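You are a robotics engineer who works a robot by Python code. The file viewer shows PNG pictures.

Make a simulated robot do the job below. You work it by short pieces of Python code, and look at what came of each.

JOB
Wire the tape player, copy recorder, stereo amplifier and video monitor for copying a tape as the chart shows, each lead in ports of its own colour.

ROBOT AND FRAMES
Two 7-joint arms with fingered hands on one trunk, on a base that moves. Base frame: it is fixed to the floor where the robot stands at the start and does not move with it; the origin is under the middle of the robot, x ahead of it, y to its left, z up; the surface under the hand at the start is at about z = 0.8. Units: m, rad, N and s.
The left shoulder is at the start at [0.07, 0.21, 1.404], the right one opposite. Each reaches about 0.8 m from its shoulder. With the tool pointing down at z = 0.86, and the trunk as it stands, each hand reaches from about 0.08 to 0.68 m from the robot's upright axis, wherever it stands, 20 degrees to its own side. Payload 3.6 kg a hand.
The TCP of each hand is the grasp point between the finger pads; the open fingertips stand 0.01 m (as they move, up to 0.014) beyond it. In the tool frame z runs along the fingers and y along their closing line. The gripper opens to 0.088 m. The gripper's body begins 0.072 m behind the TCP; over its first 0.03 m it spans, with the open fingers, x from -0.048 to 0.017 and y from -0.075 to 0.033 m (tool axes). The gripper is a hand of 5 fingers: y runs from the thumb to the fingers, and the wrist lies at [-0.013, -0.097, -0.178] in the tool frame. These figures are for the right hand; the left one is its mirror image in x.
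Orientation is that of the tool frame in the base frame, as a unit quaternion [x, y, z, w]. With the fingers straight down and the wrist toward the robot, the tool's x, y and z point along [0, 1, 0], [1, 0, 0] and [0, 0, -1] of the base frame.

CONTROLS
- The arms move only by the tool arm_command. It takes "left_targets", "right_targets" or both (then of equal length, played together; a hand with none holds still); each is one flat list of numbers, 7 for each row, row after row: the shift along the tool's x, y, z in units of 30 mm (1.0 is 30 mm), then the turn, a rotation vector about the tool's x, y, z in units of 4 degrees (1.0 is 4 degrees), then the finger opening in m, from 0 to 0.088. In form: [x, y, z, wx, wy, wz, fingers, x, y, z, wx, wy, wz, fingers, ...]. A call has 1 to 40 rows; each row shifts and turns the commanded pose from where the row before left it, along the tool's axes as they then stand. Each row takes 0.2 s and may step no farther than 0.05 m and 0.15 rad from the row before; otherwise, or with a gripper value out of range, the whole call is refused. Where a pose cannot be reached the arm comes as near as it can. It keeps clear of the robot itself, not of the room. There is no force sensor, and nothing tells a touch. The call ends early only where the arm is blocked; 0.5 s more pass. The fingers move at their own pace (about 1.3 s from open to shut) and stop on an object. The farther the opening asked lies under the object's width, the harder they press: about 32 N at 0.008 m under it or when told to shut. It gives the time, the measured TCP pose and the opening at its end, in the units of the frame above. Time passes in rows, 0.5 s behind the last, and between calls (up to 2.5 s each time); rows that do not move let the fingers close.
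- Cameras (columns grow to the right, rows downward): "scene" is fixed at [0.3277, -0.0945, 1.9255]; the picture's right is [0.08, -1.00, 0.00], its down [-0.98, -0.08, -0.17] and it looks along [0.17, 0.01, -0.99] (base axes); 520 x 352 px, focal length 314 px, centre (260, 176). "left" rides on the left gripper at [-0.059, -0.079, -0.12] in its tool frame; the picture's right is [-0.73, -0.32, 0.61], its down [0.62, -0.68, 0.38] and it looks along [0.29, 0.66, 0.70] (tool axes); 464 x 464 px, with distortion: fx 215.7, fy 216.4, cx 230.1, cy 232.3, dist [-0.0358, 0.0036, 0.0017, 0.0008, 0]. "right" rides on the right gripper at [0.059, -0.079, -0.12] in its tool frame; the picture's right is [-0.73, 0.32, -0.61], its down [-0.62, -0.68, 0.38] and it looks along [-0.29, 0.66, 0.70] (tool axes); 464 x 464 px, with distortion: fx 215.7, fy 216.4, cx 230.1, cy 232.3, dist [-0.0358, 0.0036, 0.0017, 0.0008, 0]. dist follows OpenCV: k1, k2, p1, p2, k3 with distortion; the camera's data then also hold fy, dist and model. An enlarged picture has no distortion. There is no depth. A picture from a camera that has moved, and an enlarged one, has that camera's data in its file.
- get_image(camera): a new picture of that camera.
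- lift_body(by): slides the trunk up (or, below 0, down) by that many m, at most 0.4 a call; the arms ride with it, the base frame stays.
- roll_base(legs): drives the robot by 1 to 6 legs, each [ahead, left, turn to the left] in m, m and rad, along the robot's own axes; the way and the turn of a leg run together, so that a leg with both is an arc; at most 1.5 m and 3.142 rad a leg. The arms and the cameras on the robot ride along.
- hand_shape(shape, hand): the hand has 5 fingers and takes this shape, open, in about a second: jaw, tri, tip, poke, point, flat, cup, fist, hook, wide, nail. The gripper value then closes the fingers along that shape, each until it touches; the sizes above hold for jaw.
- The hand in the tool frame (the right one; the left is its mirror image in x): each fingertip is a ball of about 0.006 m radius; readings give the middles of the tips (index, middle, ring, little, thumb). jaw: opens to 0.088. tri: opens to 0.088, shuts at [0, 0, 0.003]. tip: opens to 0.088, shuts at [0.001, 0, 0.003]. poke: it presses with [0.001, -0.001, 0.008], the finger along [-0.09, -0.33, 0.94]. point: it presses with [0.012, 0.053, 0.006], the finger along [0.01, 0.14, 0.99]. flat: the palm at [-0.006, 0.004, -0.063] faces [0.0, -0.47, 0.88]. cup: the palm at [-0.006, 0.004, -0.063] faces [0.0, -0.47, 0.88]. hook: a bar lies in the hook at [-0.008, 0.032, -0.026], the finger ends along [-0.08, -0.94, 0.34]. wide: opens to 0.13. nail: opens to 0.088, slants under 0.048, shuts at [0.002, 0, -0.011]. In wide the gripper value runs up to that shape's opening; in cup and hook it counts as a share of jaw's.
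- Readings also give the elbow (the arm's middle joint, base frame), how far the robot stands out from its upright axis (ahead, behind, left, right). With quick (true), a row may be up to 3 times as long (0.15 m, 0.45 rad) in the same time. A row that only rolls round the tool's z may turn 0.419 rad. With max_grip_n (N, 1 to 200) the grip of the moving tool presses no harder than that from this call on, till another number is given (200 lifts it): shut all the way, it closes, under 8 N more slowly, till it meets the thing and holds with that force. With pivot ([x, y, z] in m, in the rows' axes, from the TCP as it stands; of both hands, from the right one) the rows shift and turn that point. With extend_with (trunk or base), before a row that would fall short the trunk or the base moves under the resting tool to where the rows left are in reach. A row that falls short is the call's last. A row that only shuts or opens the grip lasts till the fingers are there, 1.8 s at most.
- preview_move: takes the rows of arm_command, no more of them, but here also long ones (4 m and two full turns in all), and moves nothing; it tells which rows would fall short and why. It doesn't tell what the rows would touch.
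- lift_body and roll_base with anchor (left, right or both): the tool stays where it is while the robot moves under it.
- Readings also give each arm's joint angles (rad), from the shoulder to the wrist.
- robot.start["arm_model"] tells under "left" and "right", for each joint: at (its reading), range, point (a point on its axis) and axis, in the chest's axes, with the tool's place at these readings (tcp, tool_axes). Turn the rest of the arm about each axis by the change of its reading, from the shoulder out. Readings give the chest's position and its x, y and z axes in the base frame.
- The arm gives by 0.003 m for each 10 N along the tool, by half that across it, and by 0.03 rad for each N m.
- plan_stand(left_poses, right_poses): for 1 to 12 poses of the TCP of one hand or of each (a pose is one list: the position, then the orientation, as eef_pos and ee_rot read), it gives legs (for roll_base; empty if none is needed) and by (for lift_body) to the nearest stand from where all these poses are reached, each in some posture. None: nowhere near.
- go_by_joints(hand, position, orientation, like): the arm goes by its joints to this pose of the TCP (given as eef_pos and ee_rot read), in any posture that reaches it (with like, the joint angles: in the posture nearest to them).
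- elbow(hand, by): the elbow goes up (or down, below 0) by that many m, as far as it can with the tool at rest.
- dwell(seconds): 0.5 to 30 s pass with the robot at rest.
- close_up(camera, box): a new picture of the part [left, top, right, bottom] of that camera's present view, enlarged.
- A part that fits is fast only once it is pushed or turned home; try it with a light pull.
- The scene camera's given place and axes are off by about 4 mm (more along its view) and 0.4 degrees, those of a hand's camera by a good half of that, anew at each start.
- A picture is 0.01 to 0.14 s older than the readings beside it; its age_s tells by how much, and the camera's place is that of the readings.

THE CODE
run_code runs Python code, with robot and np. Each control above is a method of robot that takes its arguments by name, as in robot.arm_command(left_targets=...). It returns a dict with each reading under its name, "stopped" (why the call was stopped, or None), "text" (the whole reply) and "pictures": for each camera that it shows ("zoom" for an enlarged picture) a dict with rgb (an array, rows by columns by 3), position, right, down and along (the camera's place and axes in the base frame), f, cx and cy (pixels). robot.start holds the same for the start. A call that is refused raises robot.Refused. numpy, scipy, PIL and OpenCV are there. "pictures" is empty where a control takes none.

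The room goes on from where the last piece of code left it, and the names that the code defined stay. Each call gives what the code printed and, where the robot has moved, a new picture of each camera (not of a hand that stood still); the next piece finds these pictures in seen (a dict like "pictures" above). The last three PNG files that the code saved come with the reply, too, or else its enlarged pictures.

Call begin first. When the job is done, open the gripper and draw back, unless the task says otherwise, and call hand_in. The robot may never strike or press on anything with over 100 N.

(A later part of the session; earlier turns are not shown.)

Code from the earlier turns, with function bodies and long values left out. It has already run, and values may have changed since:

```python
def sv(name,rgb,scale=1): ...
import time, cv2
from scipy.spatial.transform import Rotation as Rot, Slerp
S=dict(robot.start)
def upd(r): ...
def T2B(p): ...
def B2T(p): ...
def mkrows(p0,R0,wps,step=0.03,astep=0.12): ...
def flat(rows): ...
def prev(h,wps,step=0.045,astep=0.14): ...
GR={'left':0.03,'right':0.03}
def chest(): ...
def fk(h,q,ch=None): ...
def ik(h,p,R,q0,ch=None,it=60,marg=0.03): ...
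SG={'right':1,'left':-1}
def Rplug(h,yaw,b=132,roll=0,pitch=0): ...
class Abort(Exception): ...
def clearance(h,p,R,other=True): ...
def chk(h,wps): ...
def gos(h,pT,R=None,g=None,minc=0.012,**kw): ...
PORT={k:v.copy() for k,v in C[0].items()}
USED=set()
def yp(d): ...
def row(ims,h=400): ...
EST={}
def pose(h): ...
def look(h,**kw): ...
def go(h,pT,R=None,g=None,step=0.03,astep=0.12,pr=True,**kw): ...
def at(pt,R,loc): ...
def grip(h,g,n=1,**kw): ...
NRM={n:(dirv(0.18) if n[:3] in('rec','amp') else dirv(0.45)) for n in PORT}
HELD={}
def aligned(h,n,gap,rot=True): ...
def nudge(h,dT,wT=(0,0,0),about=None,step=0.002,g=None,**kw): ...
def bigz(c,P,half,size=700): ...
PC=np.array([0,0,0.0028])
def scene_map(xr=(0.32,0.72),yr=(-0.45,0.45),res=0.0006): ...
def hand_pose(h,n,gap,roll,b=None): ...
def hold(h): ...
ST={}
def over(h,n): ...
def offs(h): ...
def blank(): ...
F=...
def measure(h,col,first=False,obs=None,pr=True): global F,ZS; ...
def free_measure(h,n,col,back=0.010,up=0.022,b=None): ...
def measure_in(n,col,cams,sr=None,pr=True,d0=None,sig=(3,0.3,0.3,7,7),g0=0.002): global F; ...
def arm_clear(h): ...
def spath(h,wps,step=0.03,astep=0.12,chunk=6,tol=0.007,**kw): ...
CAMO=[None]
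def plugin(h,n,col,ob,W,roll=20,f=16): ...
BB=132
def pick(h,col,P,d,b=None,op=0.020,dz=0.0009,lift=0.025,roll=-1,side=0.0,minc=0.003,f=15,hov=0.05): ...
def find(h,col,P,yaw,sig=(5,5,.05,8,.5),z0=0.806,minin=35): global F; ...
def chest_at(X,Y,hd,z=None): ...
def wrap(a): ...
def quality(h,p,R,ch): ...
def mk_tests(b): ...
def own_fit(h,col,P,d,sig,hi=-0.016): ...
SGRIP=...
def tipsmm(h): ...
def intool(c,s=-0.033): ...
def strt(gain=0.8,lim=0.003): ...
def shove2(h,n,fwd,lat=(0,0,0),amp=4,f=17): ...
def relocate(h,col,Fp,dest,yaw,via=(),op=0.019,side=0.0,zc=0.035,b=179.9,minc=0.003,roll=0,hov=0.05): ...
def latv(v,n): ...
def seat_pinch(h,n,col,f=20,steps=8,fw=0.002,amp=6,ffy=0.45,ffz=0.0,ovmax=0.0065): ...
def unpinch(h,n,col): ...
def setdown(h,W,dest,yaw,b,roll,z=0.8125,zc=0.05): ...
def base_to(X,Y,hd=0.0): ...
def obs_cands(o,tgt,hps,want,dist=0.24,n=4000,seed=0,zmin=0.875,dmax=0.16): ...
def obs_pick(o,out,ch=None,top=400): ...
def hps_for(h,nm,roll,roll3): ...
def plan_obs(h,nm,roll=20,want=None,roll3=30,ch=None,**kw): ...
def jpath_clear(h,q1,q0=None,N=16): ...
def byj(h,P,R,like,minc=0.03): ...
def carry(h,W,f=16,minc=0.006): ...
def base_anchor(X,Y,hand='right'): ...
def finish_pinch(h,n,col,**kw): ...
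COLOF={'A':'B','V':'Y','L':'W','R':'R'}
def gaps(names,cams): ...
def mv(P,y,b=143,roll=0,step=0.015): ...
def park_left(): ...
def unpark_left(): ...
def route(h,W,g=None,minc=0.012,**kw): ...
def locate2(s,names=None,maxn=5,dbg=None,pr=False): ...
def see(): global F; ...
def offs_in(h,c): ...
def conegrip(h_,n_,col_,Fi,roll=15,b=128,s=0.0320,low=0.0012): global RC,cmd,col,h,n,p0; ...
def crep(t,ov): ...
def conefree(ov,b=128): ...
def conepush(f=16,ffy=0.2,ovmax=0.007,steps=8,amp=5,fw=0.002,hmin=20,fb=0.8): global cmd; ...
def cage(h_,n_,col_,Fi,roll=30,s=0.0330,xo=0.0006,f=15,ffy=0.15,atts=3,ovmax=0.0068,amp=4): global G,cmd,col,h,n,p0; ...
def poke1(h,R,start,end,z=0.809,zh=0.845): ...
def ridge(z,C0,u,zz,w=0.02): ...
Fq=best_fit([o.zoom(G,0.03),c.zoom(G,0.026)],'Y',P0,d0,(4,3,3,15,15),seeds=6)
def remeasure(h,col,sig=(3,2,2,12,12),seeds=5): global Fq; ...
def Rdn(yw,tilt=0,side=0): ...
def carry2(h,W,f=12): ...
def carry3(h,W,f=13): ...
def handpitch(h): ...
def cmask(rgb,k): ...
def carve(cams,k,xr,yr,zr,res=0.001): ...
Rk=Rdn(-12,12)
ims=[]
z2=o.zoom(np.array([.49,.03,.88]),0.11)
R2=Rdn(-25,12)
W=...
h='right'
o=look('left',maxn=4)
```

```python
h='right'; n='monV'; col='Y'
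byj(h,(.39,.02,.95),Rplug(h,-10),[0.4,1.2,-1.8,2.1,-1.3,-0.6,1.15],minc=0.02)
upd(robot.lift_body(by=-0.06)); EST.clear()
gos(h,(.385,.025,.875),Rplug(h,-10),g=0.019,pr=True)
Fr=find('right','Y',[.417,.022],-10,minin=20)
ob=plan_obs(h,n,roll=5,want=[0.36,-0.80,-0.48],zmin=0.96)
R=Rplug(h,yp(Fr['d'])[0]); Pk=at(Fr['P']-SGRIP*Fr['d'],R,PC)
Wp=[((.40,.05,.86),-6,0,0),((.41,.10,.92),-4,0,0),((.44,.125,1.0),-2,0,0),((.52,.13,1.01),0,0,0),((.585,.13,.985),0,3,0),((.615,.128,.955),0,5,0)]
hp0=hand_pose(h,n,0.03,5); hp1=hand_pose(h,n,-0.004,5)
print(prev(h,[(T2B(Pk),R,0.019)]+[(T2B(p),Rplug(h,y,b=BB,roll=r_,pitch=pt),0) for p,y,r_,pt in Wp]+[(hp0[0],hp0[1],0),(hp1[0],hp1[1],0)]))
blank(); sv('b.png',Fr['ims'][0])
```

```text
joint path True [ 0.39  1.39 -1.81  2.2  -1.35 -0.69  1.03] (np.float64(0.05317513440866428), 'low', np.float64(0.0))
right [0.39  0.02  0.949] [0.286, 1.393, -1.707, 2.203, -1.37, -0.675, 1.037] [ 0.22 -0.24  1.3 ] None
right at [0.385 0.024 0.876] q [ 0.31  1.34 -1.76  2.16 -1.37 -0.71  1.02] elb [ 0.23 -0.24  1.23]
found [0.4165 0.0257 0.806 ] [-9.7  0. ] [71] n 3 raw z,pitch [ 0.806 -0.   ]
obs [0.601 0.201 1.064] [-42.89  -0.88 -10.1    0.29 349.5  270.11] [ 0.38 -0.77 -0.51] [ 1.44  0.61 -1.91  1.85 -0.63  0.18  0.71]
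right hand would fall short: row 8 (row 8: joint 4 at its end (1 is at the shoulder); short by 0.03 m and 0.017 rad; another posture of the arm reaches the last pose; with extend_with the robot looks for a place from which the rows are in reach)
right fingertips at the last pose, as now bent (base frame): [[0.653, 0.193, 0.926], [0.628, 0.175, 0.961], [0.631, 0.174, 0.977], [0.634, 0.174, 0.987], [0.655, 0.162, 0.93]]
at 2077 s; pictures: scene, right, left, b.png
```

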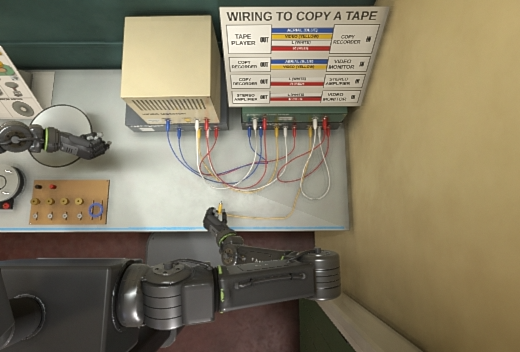

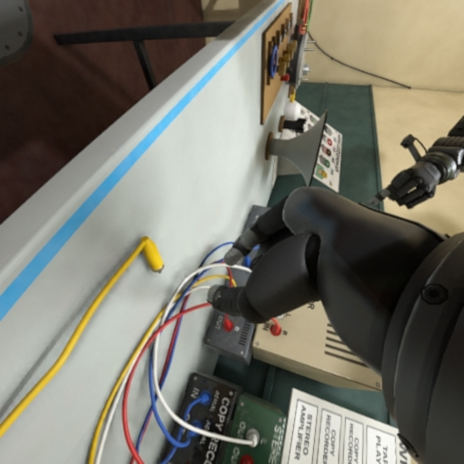

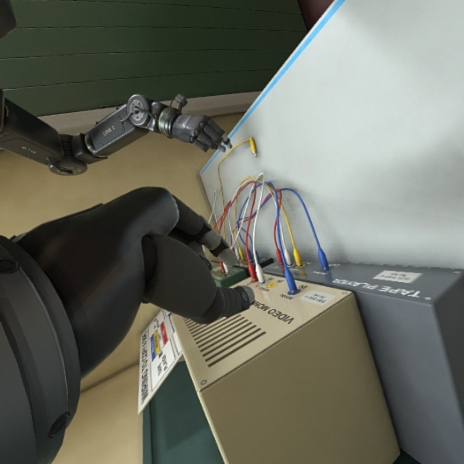

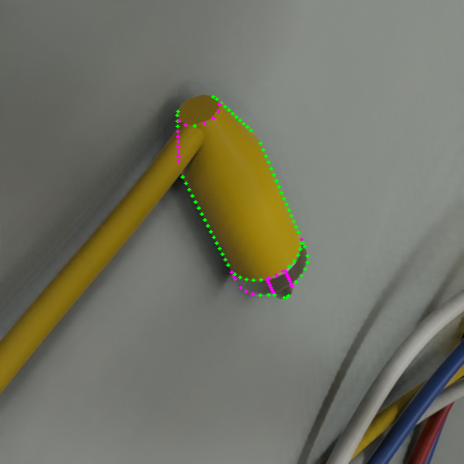

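```python
h='right'; n='monV'; col='Y'
Wp=[((.41,.06,.86),-5,0,0),((.44,.11,.915),0,0,0),((.49,.13,.97),3,0,0),((.55,.13,.99),3,0,0),((.595,.13,.975),0,2,0),((.615,.128,.955),0,4,0)]
print(prev(h,[(T2B(Pk),R,0.019)]+[(T2B(p),Rplug(h,y,b=BB,roll=r_,pitch=pt),0) for p,y,r_,pt in Wp]+[(hp0[0],hp0[1],0),(hp1[0],hp1[1],0)]))
pick(h,col,Fr['P'],Fr['d'],op=.019,dz=.0004,lift=0.02,f=13)
c,o=remeasure(h,col,sig=(2,1.5,1.5,7,9))
print(offs(h),S[h+'_joint angles'],arm_clear(h))
blank(); sv('b.png',row(Fq['ims']))
```

```text
every row is in reach
right fingertips at the last pose, as now bent (base frame): [[0.653, 0.193, 0.926], [0.628, 0.175, 0.961], [0.631, 0.174, 0.977], [0.634, 0.174, 0.987], [0.655, 0.162, 0.93]]
pick err [-0.1  1.4 -0.1] n 3 inl [39] thumb x -0.0004
right grip 0.0147 ix [0.0007, 0.011, 0.0029] th [-0.0001, -0.01, 0.0009]
right grip 0.0119 ix [0.0011, 0.01, 0.0026] th [-0.0002, -0.0095, 0.0005]
lifted w 0.0117 offs [0.0, 1.3] inl [30] dx [-0.   0.4 -0.9  0.6  0.3]
plug [0.4141 0.0258 0.824 ] [-7.7 -1.1] [27, 34] G [0.3961 0.0293 0.8249] hold 18.3 n 3 3 w 0.0117 [[0.9, 8.8, 3.1], [-7.3, -1.9, -49.5], [0.3, -9.8, 1.8]]
[-0.4, 0.9] [0.283, 1.201, -1.735, 1.948, -1.473, -0.702, 1.176] (0.10654946401684007, 'table')
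at 2083 s; pictures: scene, right, b.png
```

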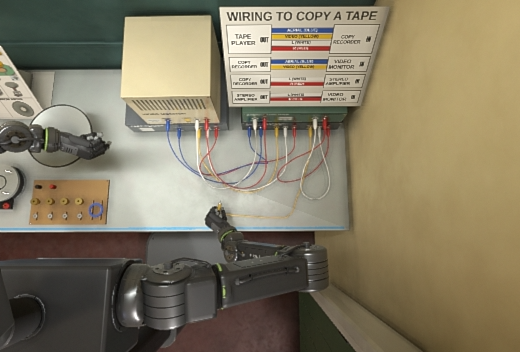

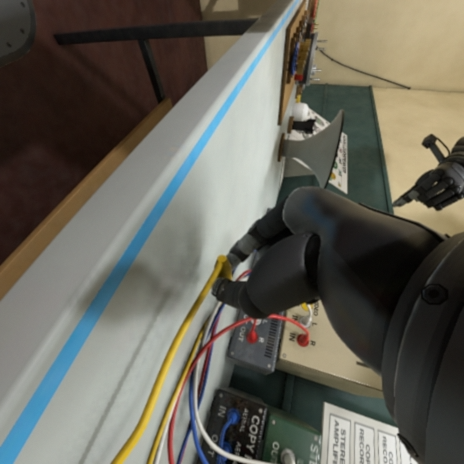

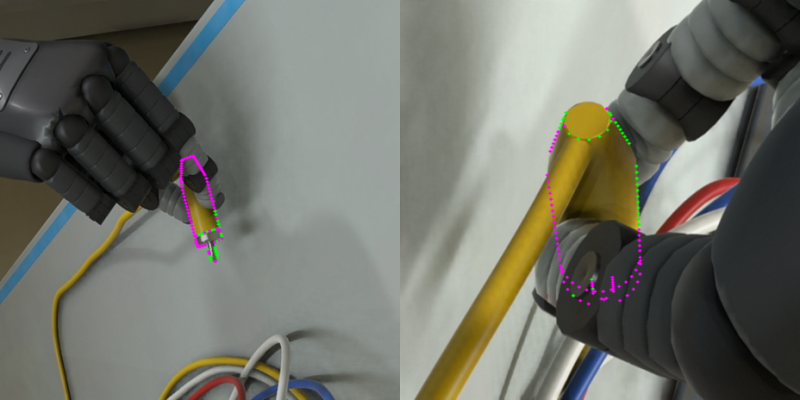

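```python
h='right'; n='monV'; col='Y'
ok=carry3(h,Wp[:5],f=14)
c=look(h,maxn=4); p,R=c.tool(); G=B2T(p+R@PC)
CAMO[0]=c; P=B2T(p+R@HELD[h][0]); d=B2T(R@HELD[h][1]); Fo=own_fit(h,col,P,d,(2,1.5,1.5,12,12)); print(Fo['P'],yp(Fo['d']),Fo['inl'])
blank(); sv('b.png',row([c.zoom(G,0.026)['rgb'],Fo['ims'][0]])); sv('c.png',scene_map((0.32,0.72),(-0.42,0.42),0.0006))
```

```text
[0.41 0.06 0.86] w 0.0111 [0.9, 8.8, 3.1] [0.3, -9.8, 1.8] q [ 0.34  1.24 -1.7   2.1  -1.29 -0.6   0.94]
[0.44  0.11  0.915] w 0.0111 [0.9, 8.8, 3.1] [0.3, -9.8, 1.8] q [ 0.55  1.22 -1.74  2.29 -0.84 -0.55  0.52]
[0.49 0.13 0.97] w 0.0116 [0.9, 8.8, 3.1] [-1.1, -10.5, 1.8] q [ 0.84  1.22 -1.77  2.37 -0.35 -0.5   0.22]
[0.55 0.13 0.99] w 0.0116 [0.9, 8.8, 3.1] [-1.1, -10.5, 1.8] q [ 1.04  1.17 -1.79  2.27 -0.08 -0.42  0.11]
[0.595 0.13  0.975] w 0.0116 [0.9, 8.8, 3.1] [-1.1, -10.5, 1.8] q [ 1.14  1.05 -1.84  2.13 -0.02 -0.42  0.14]
[0.6155 0.1312 0.9727] [4.1 0.2] [32]
at 2089 s; pictures: scene, right, b.png, c.png
```

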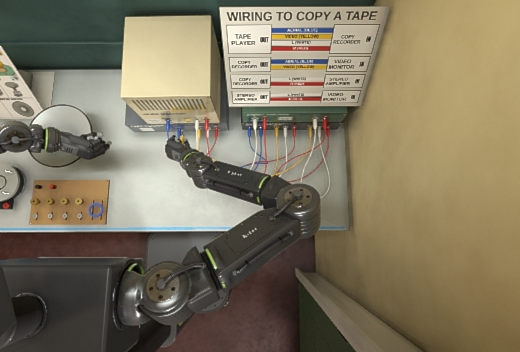

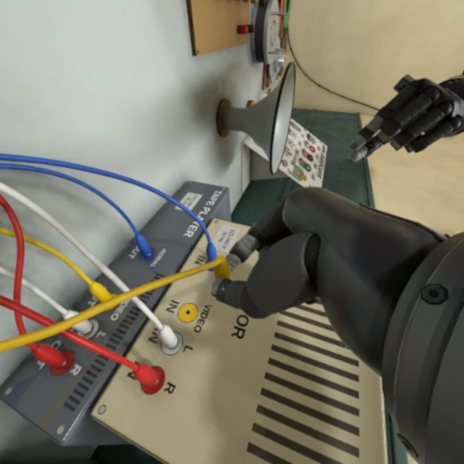

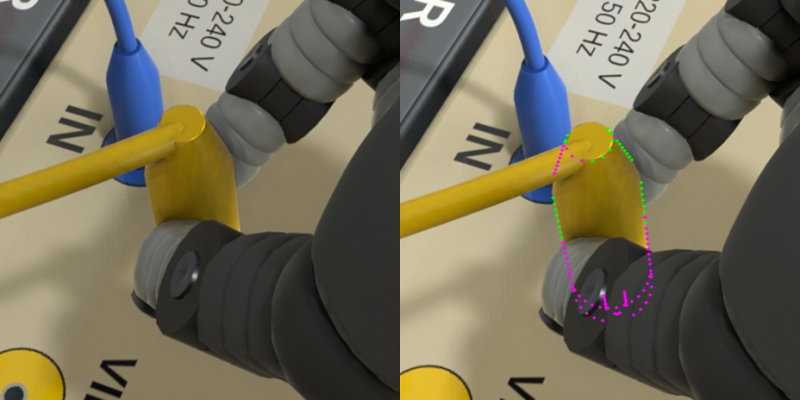

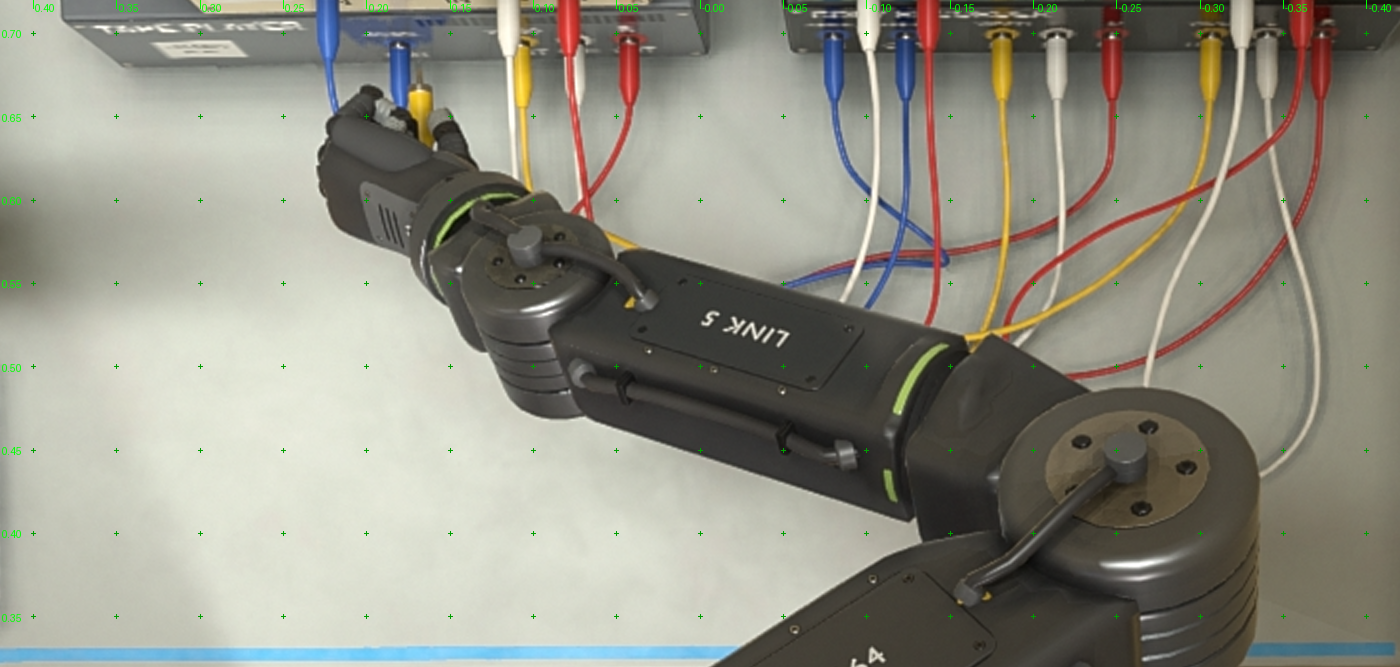

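```python
h='right'; n='monV'; col='Y'
HELD[h]=(R.T@(T2B(Fo['P'])-p),R.T@T2B(Fo['d']))
plugin(h,n,col,ob,[((.618,.128,.952),-2,6)],roll=8,f=15)
print(tipsmm(h))
blank(); sv('b.png',row(F['ims']))
```

```text
w 0.0103 q [1.154, 0.929, -1.892, 1.932, 0.012, -0.41, 0.077]
gap 32.8 lat -1.62 1.63 yp [3.5 0.1] inl [37, 28] hold 18.7 offs [-0.1, 1.2] w 0.0104 n 4 4
[[0.9, 8.8, 3.1], [-7.3, -1.9, -49.5], [-0.6, -10.1, 2.8]]
at 2092 s; pictures: scene, right, left, b.png
```

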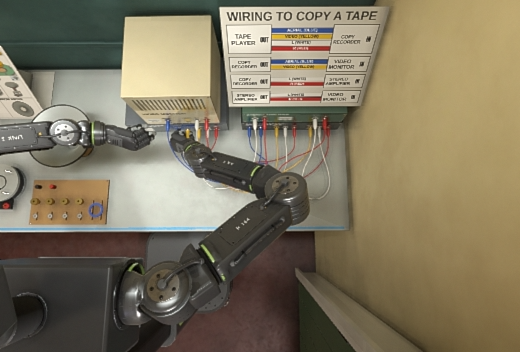

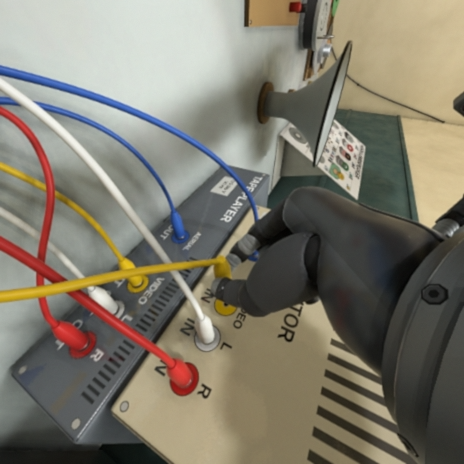

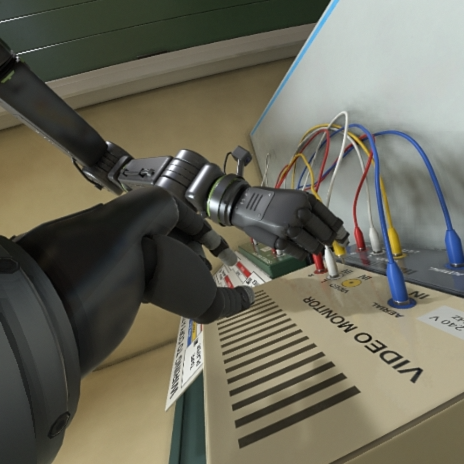

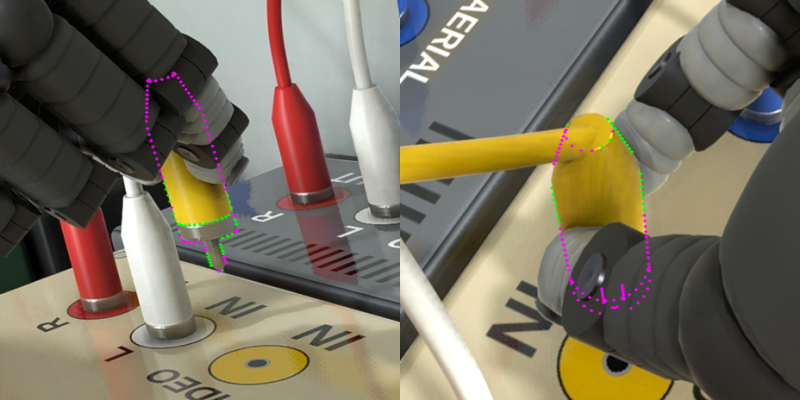

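```python
h='right'; n='monV'; col='Y'
Rref=pose(h)[1].copy()
def aligned_lim(h,n,gap,rot=True,lim=10):
    p,R=aligned(h,n,gap,rot=rot)
    if np.degrees(Rot.from_matrix(R@Rref.T).magnitude())>lim: p,R=aligned(h,n,gap,rot=False)
    if clearance(h,p,R)[0]<0.008: raise Abort('room %s'%(clearance(h,p,R),))
    return p,R
def approach2(h,n,col,tries=3):
    p,R=aligned_lim(h,n,0.0130); go(h,B2T(p),R,step=0.008,pr=False); measure(h,col)
    for k in range(tries):
        ang=np.degrees(np.arccos(F['d']@NRM[n]))
        if F['lat']<0.0025 and F['gap']<0.016 and ang<9:
            p1,R=aligned_lim(h,n,0.0105,rot=ang>2); p2=p1+T2B(NRM[n])*0.0055
            ST['p0']=B2T(p1); ST['cmd']=0.0055
            p,R0=pose(h); rows=mkrows(p,R0,[(p1,R,0.0,0.004),(p1,R,0.0),(p2,R,0.0,0.002)],0.004,0.05); EST.pop(h,None)
            upd(robot.arm_command(**{h+'_targets':flat(rows)})); measure(h,col)
            if F['gap']<0.0082 and F['lat']<0.0012: return True
            print('  missed the hole'); nudge(h,-(over(h,n)+0.004)*NRM[n],step=0.004); measure(h,col)
        else:
            p,R=aligned_lim(h,n,0.0120,rot=ang>2.5); go(h,B2T(p),R,step=0.004,pr=False); measure(h,col)
    return False
print(approach2(h,n,col),tipsmm(h),clearance(h,*pose(h)))
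blank(); sv('b.png',row(F['ims']))
```

```text
gap 12.0 lat 0.52 0.11 yp [1. 0.] inl [40, 29] hold 19.1 offs [-0.4, 2.2] w 0.0098 n 4 4
gap 7.1 lat -0.03 0.07 yp [ 2.4 -1.4] inl [28, 28] hold 17.9 offs [0.8, 0.8] w 0.0111 n 4 4
True [[0.6, 7.9, 1.6], [-7.3, -1.9, -49.5], [-0.2, -10.4, 2.5]] (0.02877755289758, 'left:lit')
at 2095 s; pictures: scene, right, b.png
```

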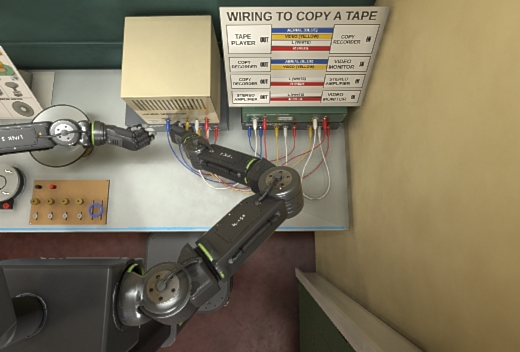

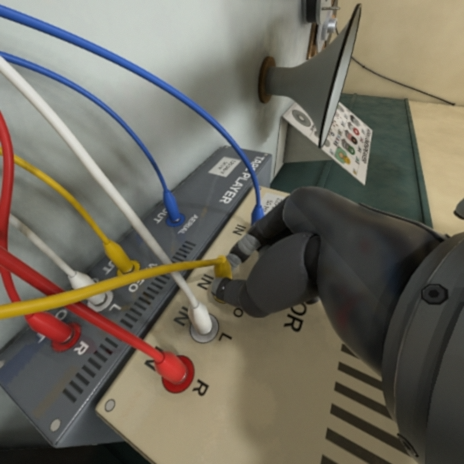

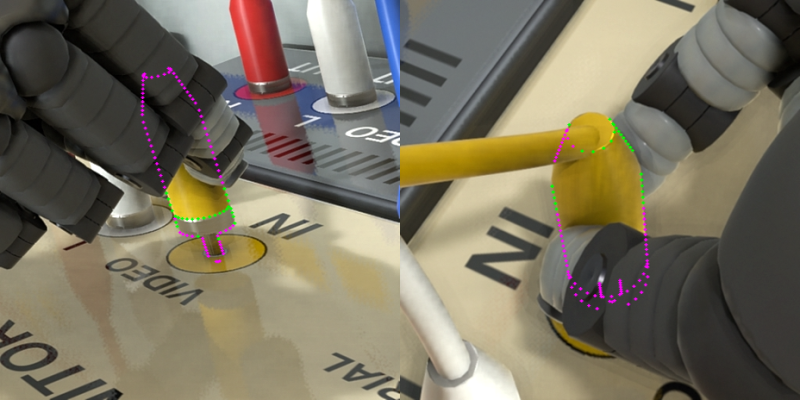

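```python
h='right'; n='monV'; col='Y'
ok=seat_pinch(h,n,col,amp=6,ffy=0.25,steps=10,ovmax=.0055)
print(ok,tipsmm(h),clearance(h,*pose(h)))
blank(); sv('b.png',row(F['ims']))
```

```text
gap 6.2 lat 0.17 0.01 yp [-2.   1.3] inl [26, 29] hold 17.3 offs [-0.8, 1.7] w 0.0093 n 4 4
    overdrive 1.4 drift [-0.   1.3 -0.6]
gap 5.2 lat -0.22 0.24 yp [-0.9 -0.6] inl [26, 30] hold 17.2 offs [-1.0, 1.5] w 0.0089 n 4 4
    overdrive 2.2 drift [-0.   1.9 -0.1]
gap 4.4 lat 0.09 -0.06 yp [ 4.  -1.7] inl [26, 26] hold 17.0 offs [-0.8, 1.0] w 0.0086 n 4 4
    overdrive 3.3 drift [-0.   1.8  0.1]
gap 3.9 lat 0.09 0.10 yp [2.8 1.4] inl [24, 28] hold 16.0 offs [0.8, 0.8] w 0.0088 n 4 4
    overdrive 3.8 drift [-0.   2.1 -0.4]
gap 1.3 lat 0.23 0.05 yp [ 2.4 -0.9] inl [24, 31] hold 15.9 offs [0.9, 0.9] w 0.0088 n 4 3
    overdrive 3.1 drift [0.  1.9 0.2]
gap -0.2 lat 0.09 0.03 yp [ 1.6 -0.2] inl [15, 32] hold 15.2 offs [0.9, 0.9] w 0.0088 n 4 4
    overdrive 2.9 drift [0.  2.2 0.2]
True [[0.6, 7.9, 1.6], [-7.3, -1.9, -49.5], [0.1, -9.3, 2.2]] (0.018290749478550812, 'left:lit')
at 2108 s; pictures: scene, right, b.png
```

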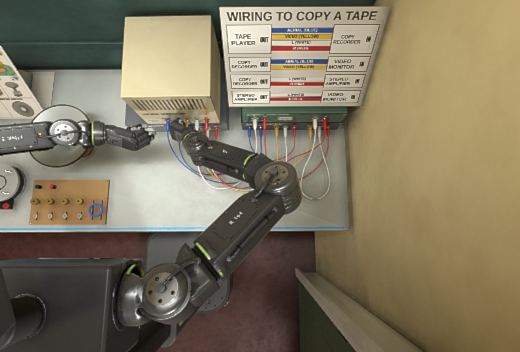

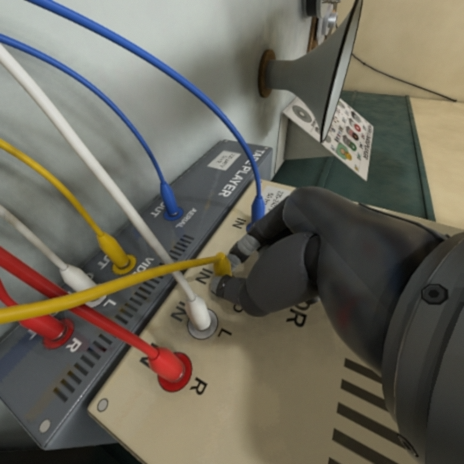

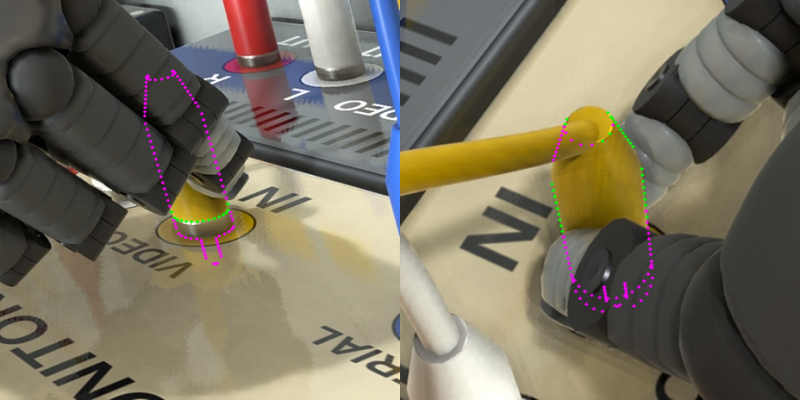

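```python
h='right'; n='monV'; col='Y'
e=np.clip(0.5*latv((F['d']-NRM[n])*(hold(h)+0.005),n),-0.001,0.001)
shove2(h,n,0.0012,e,amp=3,f=20); ST['cmd']+=0.0012; measure(h,col)
ov=np.clip(over(h,n),0,0.006); nudge(h,-ov*NRM[n]+np.array([0,SG[h]*0.3,0])*ov,step=0.003,max_grip_n=10); grip(h,0.018,n=2)
free_measure(h,n,col,back=0.006,up=0.03); HELD.pop(h,None); ims=list(F['ims'])
o=look('left',maxn=4); c=look(h,maxn=4)
for n_ in ['monA','monL','monR']:
    try: gaps([n_],[o,c])
    except Exception as e: print(n_,e)
blank(); sv('b.png',row(ims+[bigz(o,PORT[n]-[0.003,0,0],0.014)[1]]))
```

```text
gap -0.1 lat -0.01 0.13 yp [1.4 0.1] inl [15, 32] hold 15.3 offs [0.5, 0.5] w 0.0089 n 4 3
right grip 0.0192 ix [0.0, 0.0153, 0.0021] th [-0.0003, -0.0158, 0.0018]
monV free: gap -0.2 yp [ 1.2 -0.8] inl [65, 60]
monA free: gap 0.0 yp [ 1.8 -0.2] inl [50, 63]
monL free: gap -0.2 yp [1.  1.4] inl [34, 59]
monR free: gap -1.0 yp [1.  1.3] inl [6, 71]
at 2114 s; pictures: scene, right, b.png
```

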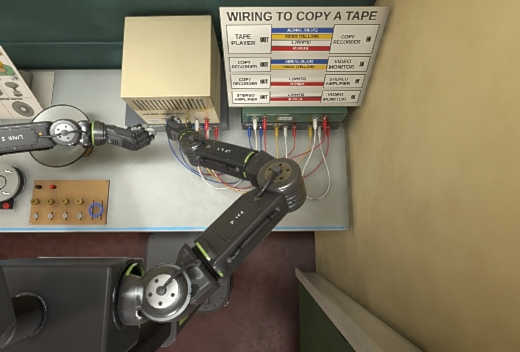

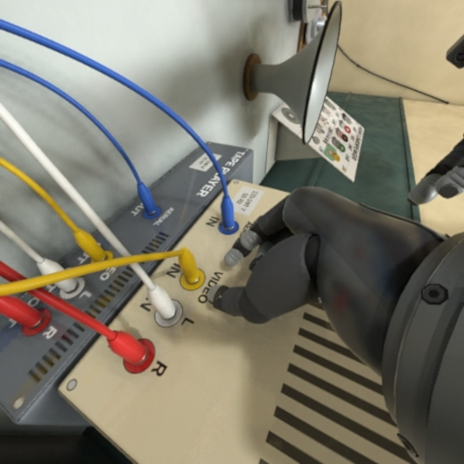

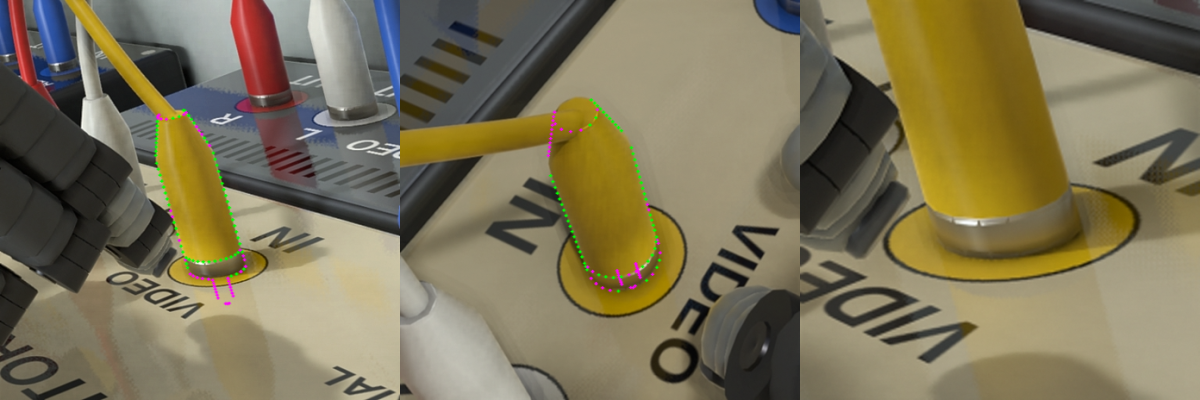

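```python
USED.add('monV'); h='right'
gos(h,(.63,.125,1.0),Rplug(h,0,roll=8),pr=False,step=0.015); gos(h,(.57,.08,1.03),Rplug(h,0,roll=5),pr=True,step=0.02)
byj(h,(.50,-.04,1.0),Rplug(h,5),[0.2,1.3,-0.9,2.15,0.0,-0.2,0.0],minc=0.02)
o=look('left',maxn=4); c=look(h,maxn=4); print(o.n,c.n)
RES={}
def verify(names,cams):
    tiles=[]
    for n_ in names:
        cs=[k for k in cams if k.zoom(PORT[n_]-0.015*NRM[n_],0.028) is not None]
        try:
            F_=measure_in(n_,COLOF[n_[3]],cs,sig=(2,0.3,0.3,3,3),g0=0.0005); RES[n_]=(round(F_['gap']*1000,1),F_['inl'])
            im=cv2.resize(bigz(cs[0],PORT[n_]-[0.008,0,0],0.018)[1],(300,300),interpolation=cv2.INTER_AREA); im=np.ascontiguousarray(im)
            cv2.putText(im,'%s %.1f'%(n_,F_['gap']*1000),(5,20),cv2.FONT_HERSHEY_SIMPLEX,0.6,(0,255,0),2); tiles.append(im)
        except Exception as e: print(n_,'ERR',e)
    while len(tiles)%4: tiles.append(np.zeros((300,300,3),'uint8'))
    return np.vstack([np.hstack(tiles[i:i+4]) for i in range(0,len(tiles),4)])
im=verify(['monA','monV','monL','monR','tapA','tapV','tapL','tapR'],[o,c])
blank(); sv('b.png',im)
```

```text
right at [0.57  0.082 1.031] q [ 1.5   1.27 -2.1   2.33  0.17 -0.43 -0.  ] elb [ 0.32 -0.23  1.29]
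joint path True [ 0.41  1.7  -1.24  2.17  0.28  0.23 -0.35] (0.07121370393608574, 'frame', np.float64(1.0))
right [ 0.5  -0.04  1.  ] [0.827, 1.642, -1.682, 2.122, 0.218, 0.236, -0.344] [ 0.21 -0.25  1.33] None
4 4
monA free: gap -0.3 yp [ 1.  -0.5] inl [53, 36]
monV free: gap -0.0 yp [ 1.1 -0.6] inl [69, 37]
monL free: gap -0.2 yp [0.8 1. ] inl [65, 50]
monR free: gap -0.2 yp [1.4 1.2] inl [53, 45]
tapA free: gap -0.1 yp [1.4 0.1] inl [51, 35]
tapV free: gap 0.1 yp [2.  2.3] inl [43, 51]
tapL free: gap 0.1 yp [1.1 1.3] inl [56, 48]
tapR free: gap 0.0 yp [-0.   0.3] inl [63, 58]
at 2119 s; pictures: scene, right, b.png
```

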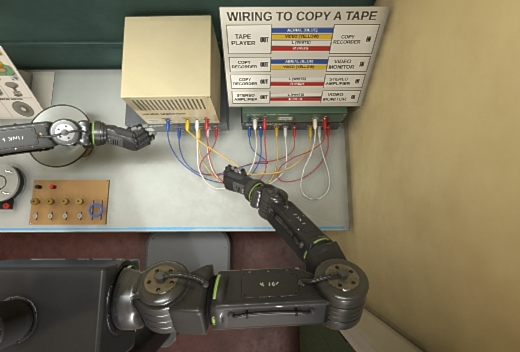

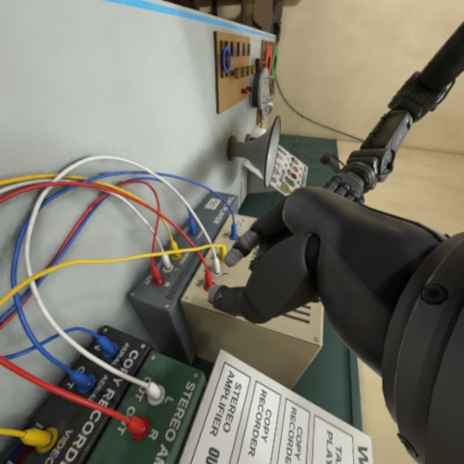

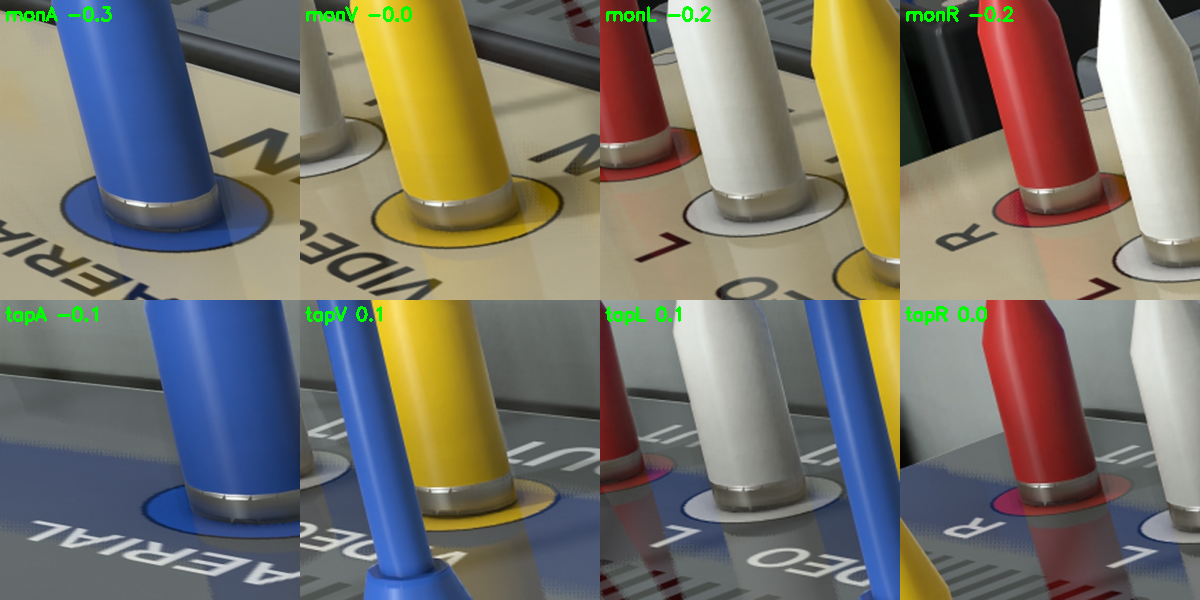

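```python
h='right'
Rv=Rdn(-5,20); Pv=(.53,-.24,.99)
v,q=quality(h,T2B(Pv),Rv,chest()); print(v,q,clearance(h,T2B(Pv),Rv))
for like in (q,[-0.5,0.9,0.3,1.9,0.6,-0.7,0.2]):
    q1,ok=ik(h,T2B(Pv),Rv,like); print(ok,q1.round(2),B2T(fk(h,q1)[2][3]).round(2),jpath_clear(h,q1))
RL=Rplug('left',-55,roll=4,pitch=0); PL=(.587,-.02,1.02)
print(prev('left',[(T2B((.58,.2,1.05)),RL,GR['left']),(T2B(PL),RL,GR['left'])]))
```

```text
0.6419004991563615 [-0.51    0.6137  0.6043  1.8617  1.0258 -0.6951 -0.31  ] (0.1417119160603771, 'right:ix1')
True [-0.51  0.61  0.6   1.86  1.03 -0.7  -0.31] [ 0.1  -0.14  1.12] (0.010871485234499188, 'left:ix1', np.float64(0.6))
True [-0.78  0.93  0.5   1.86  0.93 -0.37  0.11] [ 0.1 -0.2  1.2] (0.060185301523522985, 'frame', np.float64(0.93))
every row is in reach
left fingertips at the last pose, as now bent (base frame): [[0.576, 0.015, 1.017], [0.571, 0.047, 1.052], [0.575, 0.045, 1.068], [0.577, 0.043, 1.079], [0.6, 0.035, 1.02]]
at 2119 s; pictures: scene
```

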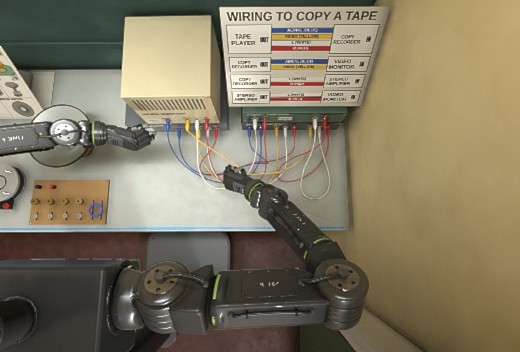

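```python
h='right'
q0=np.array(S[h+'_joint angles']); PP=np.array([B2T(fk(h,q0+(q1-q0)*t)[0]) for t in np.linspace(0,1,11)]); print(PP.round(3))
assert PP[:,2].min()>0.96
byj(h,Pv,Rv,q1,minc=0.04)
gos('left',(.58,.2,1.05),RL,pr=False); gos('left',PL,RL,pr=True)
o=look('left',maxn=4); c=look(h,maxn=4); print(o.n,c.n)
im=verify(['ampLo','ampRo','ampLi','ampRi','recAi','recAo','recVi','recLi','recRi','recVo','recLo','recRo'],[o,c])
blank(); sv('b.png',im)
```

```text
[[ 0.497 -0.039  1.   ]
 [ 0.526 -0.028  1.003]
 [ 0.552 -0.016  1.006]
 [ 0.575 -0.008  1.009]
 [ 0.593 -0.008  1.011]
 [ 0.606 -0.018  1.011]
 [ 0.613 -0.04   1.009]
 [ 0.611 -0.075  1.004]
 [ 0.597 -0.122  0.997]
 [ 0.571 -0.178  0.991]
 [ 0.53  -0.24   0.99 ]]
joint path True [-0.78  0.93  0.5   1.86  0.93 -0.37  0.11] (0.060185301523522985, 'frame', np.float64(0.93))
right [ 0.53  -0.241  0.989] [-0.784, 0.918, 0.506, 1.866, 0.944, -0.37, 0.089] [ 0.1 -0.2  1.2] None
left at [ 0.586 -0.019  1.018] q [ 1.37 -0.16 -1.87  1.12 -0.84  0.45  1.03] elb [0.49 0.39 1.25]
4 4
ampLo free: gap -0.3 yp [0.  0.6] inl [66, 63]
ampRo free: gap -0.1 yp [0.3 1.3] inl [65, 60]
ampLi free: gap 0.1 yp [-2.4 -0.3] inl [20, 28]
ampRi free: gap 1.0 yp [-1.1 -0.4] inl [1, 37]
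recAi free: gap -0.0 yp [0.8 0.1] inl [39, 52]
recAo free: gap 0.3 yp [ 0.4 -0.7] inl [45, 37]
recVi free: gap -0.1 yp [0.4 1.3] inl [40, 59]
recLi free: gap -0.3 yp [0.1 1. ] inl [40, 59]
recRi free: gap 0.1 yp [0.3 1.3] inl [41, 58]
recVo free: gap 0.4 yp [-1.4  1.6] inl [29, 61]
recLo free: gap -0.1 yp [0.3 0.6] inl [46, 46]
recRo free: gap -0.1 yp [0.5 1.9] inl [41, 4]
at 2127 s; pictures: scene, right, left, b.png
```

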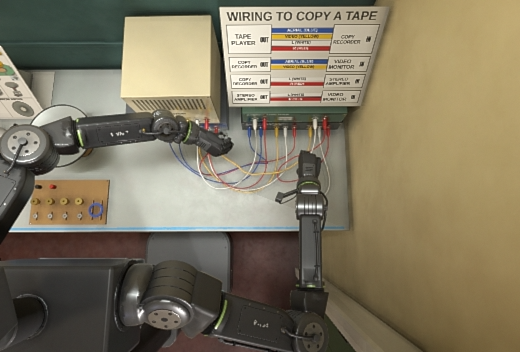

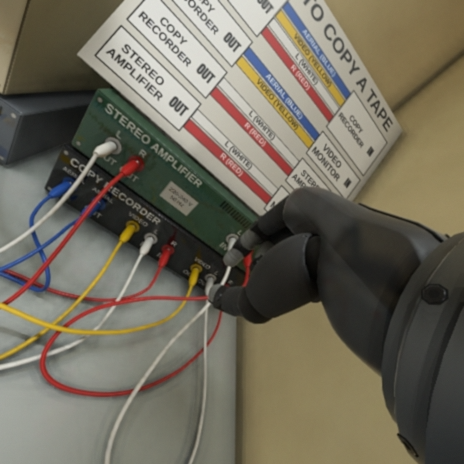

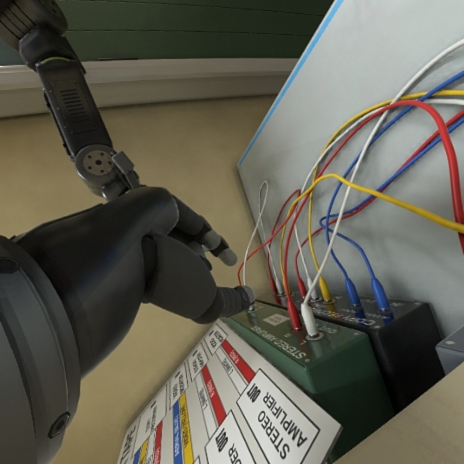

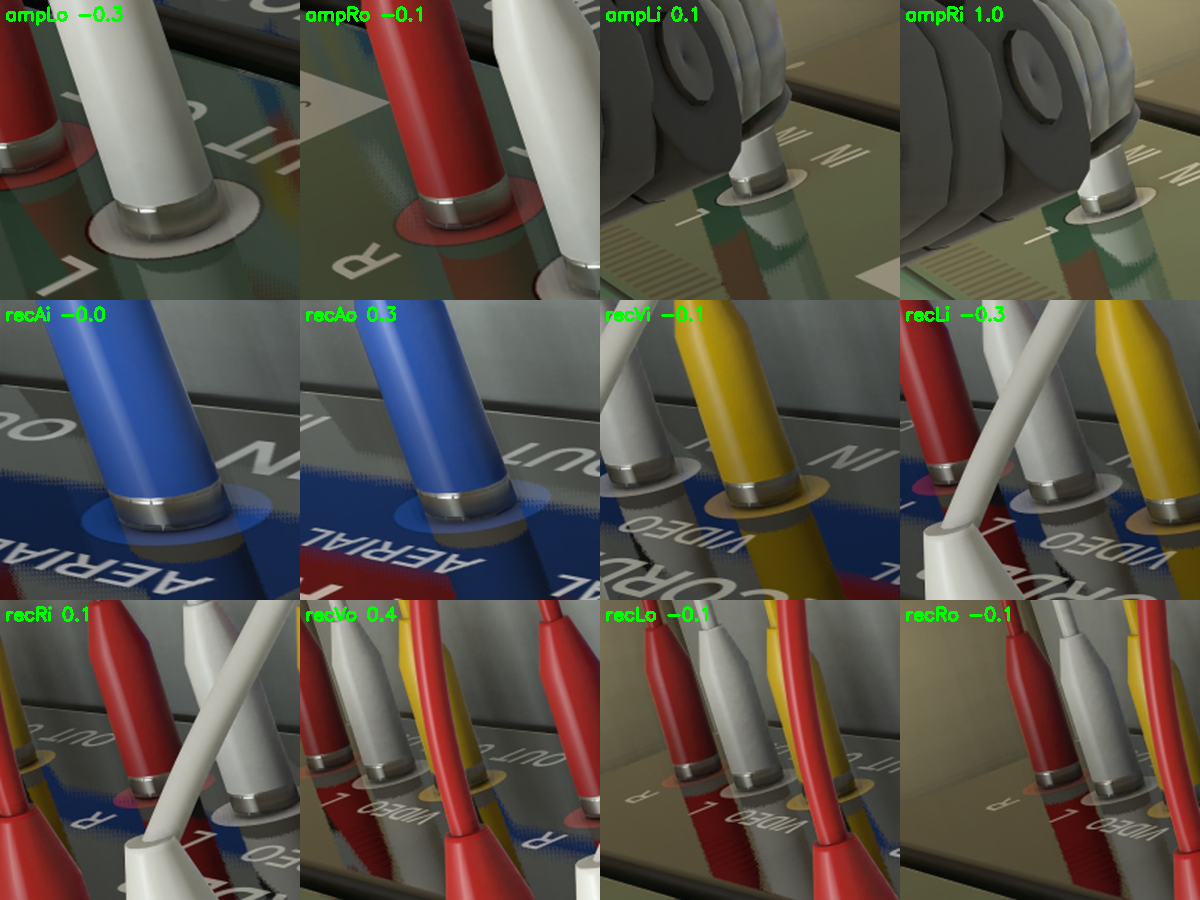

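```python
PL=(.575,-.10,1.07)
print(prev('left',[(T2B(PL),RL,GR['left'])]), chk('left',[(T2B(PL),RL)]))
Rv2=Rdn(-5,35); Pv2=(.56,-.33,1.0)
print(prev('right',[(T2B(Pv2),Rv2,GR['right'])]), chk('right',[(T2B(Pv2),Rv2)]))
gos('right',Pv2,Rv2,pr=True,step=0.02)
gos('left',PL,RL,pr=True,step=0.02)
o=look('left',maxn=4); c=look('right',maxn=4); print(o.n,c.n)
im=verify(['ampLi','ampRi','recVo','recLo','recRo','recAo','recRi','recLi'],[o,c])
blank(); sv('b.png',im)
```

```text
left hand would fall short: row 3 (row 3: joint 2 at its end (1 is at the shoulder); short by 0.008 m and 0.0 rad; the last pose is in reach with the trunk moved by -0.1 m; with extend_with the robot looks for a place from which the rows are in reach)
left fingertips at the last pose, as now bent (base frame): [[0.574, -0.066, 1.065], [0.568, -0.034, 1.101], [0.573, -0.036, 1.116], [0.575, -0.039, 1.127], [0.598, -0.046, 1.068]] (0.048258394020312054, 'left:wrist')
every row is in reach
right fingertips at the last pose, as now bent (base frame): [[0.599, -0.284, 1.006], [0.559, -0.291, 1.031], [0.553, -0.305, 1.035], [0.549, -0.314, 1.039], [0.573, -0.285, 0.989]] (0.07787297349383043, 'wall:wrist')
right at [ 0.559 -0.331  1.   ] q [-1.16  1.32  0.54  1.54  1.13  0.34  0.28] elb [ 0.15 -0.25  1.27]
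Traceback (most recent call last):
  File "code317", line 6, in <module>
    gos('left',PL,RL,pr=True,step=0.02)
    ~~~^^^^^^^^^^^^^^^^^^^^^^^^^^^^^^^^
  File "code14", line 36, in gos
    return go(h,pT,R,g,**kw)
  File "code19", line 36, in go
    r=spath(h,[(p,R,g)],step,astep,**kw)
  File "code74", line 17, in spath
    if np.linalg.norm(p1-p)>tol or Rot.from_matrix(R1@R.T).magnitude()>0.04: raise Abort('fell short %s q %s | %s'%(B2T(p1-p),S[h+'_joint angles'],[l for l in r['text'].split('\n') if 'short' in l]))
                                                                             ^^^^^^^^^^^^^^^^^^^^^^^^^^^^^^^^^^^^^^^^^^^^^^^^^^^^^^^^^^^^^^^^^^^^^^^^^^^^^^^^^^^^^^^^^^^^^^^^^^^^^^^^^^^^^^^^^^^^^^^^^^
Abort: fell short [ 0.0022  0.0075 -0.0077] q [1.271, -0.394, -1.587, 0.848, -1.218, 0.658, 1.206] | ['left hand out of reach, approached as far as the arm can: row 2 (row 2: joint 2 at its end (1 is at the shoulder); short by 0.01 m and 0.0 rad)']
at 2132 s; pictures: scene, right, left
```

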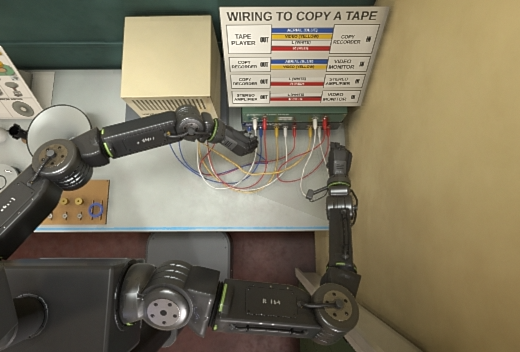

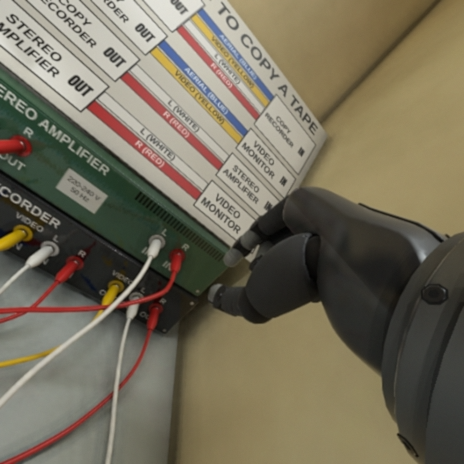

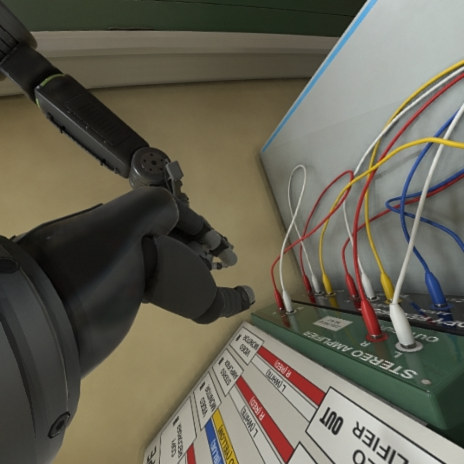

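```python
EST.clear()
o=look('left',maxn=4); c=look('right',maxn=4); print(o.n,c.n)
im=verify(['ampLi','ampRi','recVo','recLo','recRo','recAo','recRi','recLi'],[o,c])
blank(); sv('b.png',im)
```

```text
4 4
ampLi free: gap 0.1 yp [-0.6  1.2] inl [64, 63]
ampRi free: gap 0.2 yp [-0.3  1.1] inl [43, 76]
recVo free: gap 0.5 yp [-1.5  1.3] inl [39, 42]
recLo free: gap 0.1 yp [0.8 0.9] inl [56, 51]
recRo free: gap 0.2 yp [-0.5  1. ] inl [45, 62]
recAo free: gap 0.0 yp [-1.3 -2. ] inl [47]
recRi free: gap 0.3 yp [0.6 1.5] inl [47, 69]
recLi free: gap -0.2 yp [0.4 1.2] inl [48, 61]
at 2132 s; pictures: b.png
```

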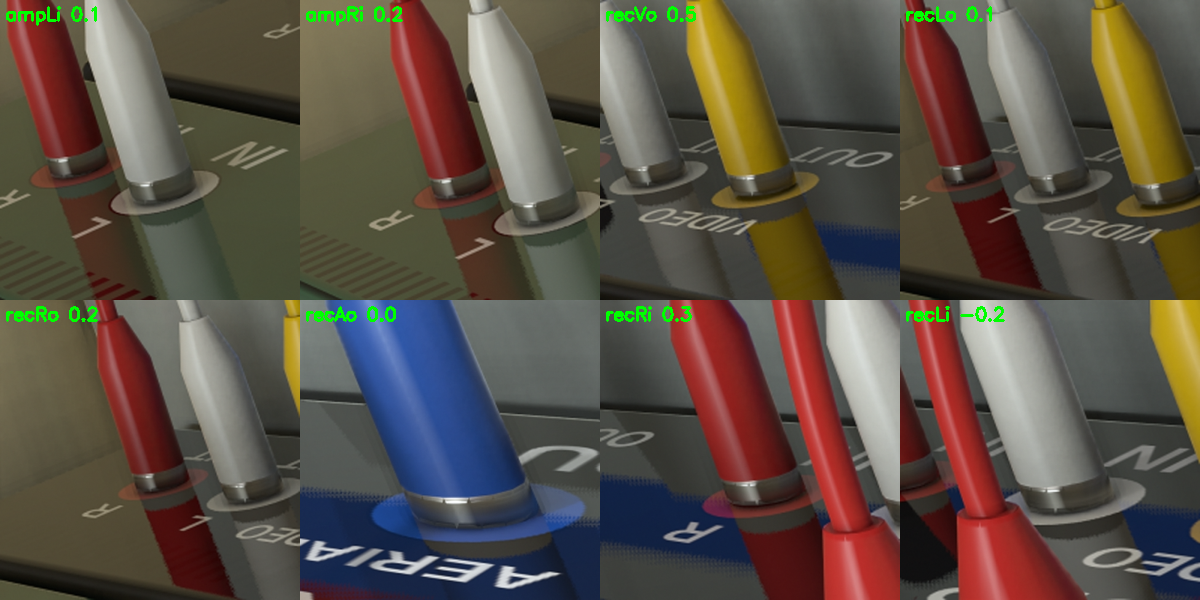

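```python
T=[]
for n_ in ['recVo','recLo','recVi']:
    T.append(np.vstack([cv2.resize(bigz(k,PORT[n_]-[0.003,0,0],0.011)[1],(440,440)) for k in (o,c)]))
blank(); sv('b.png',np.hstack(T))
```

```text
at 2132 s; pictures: b.png
```

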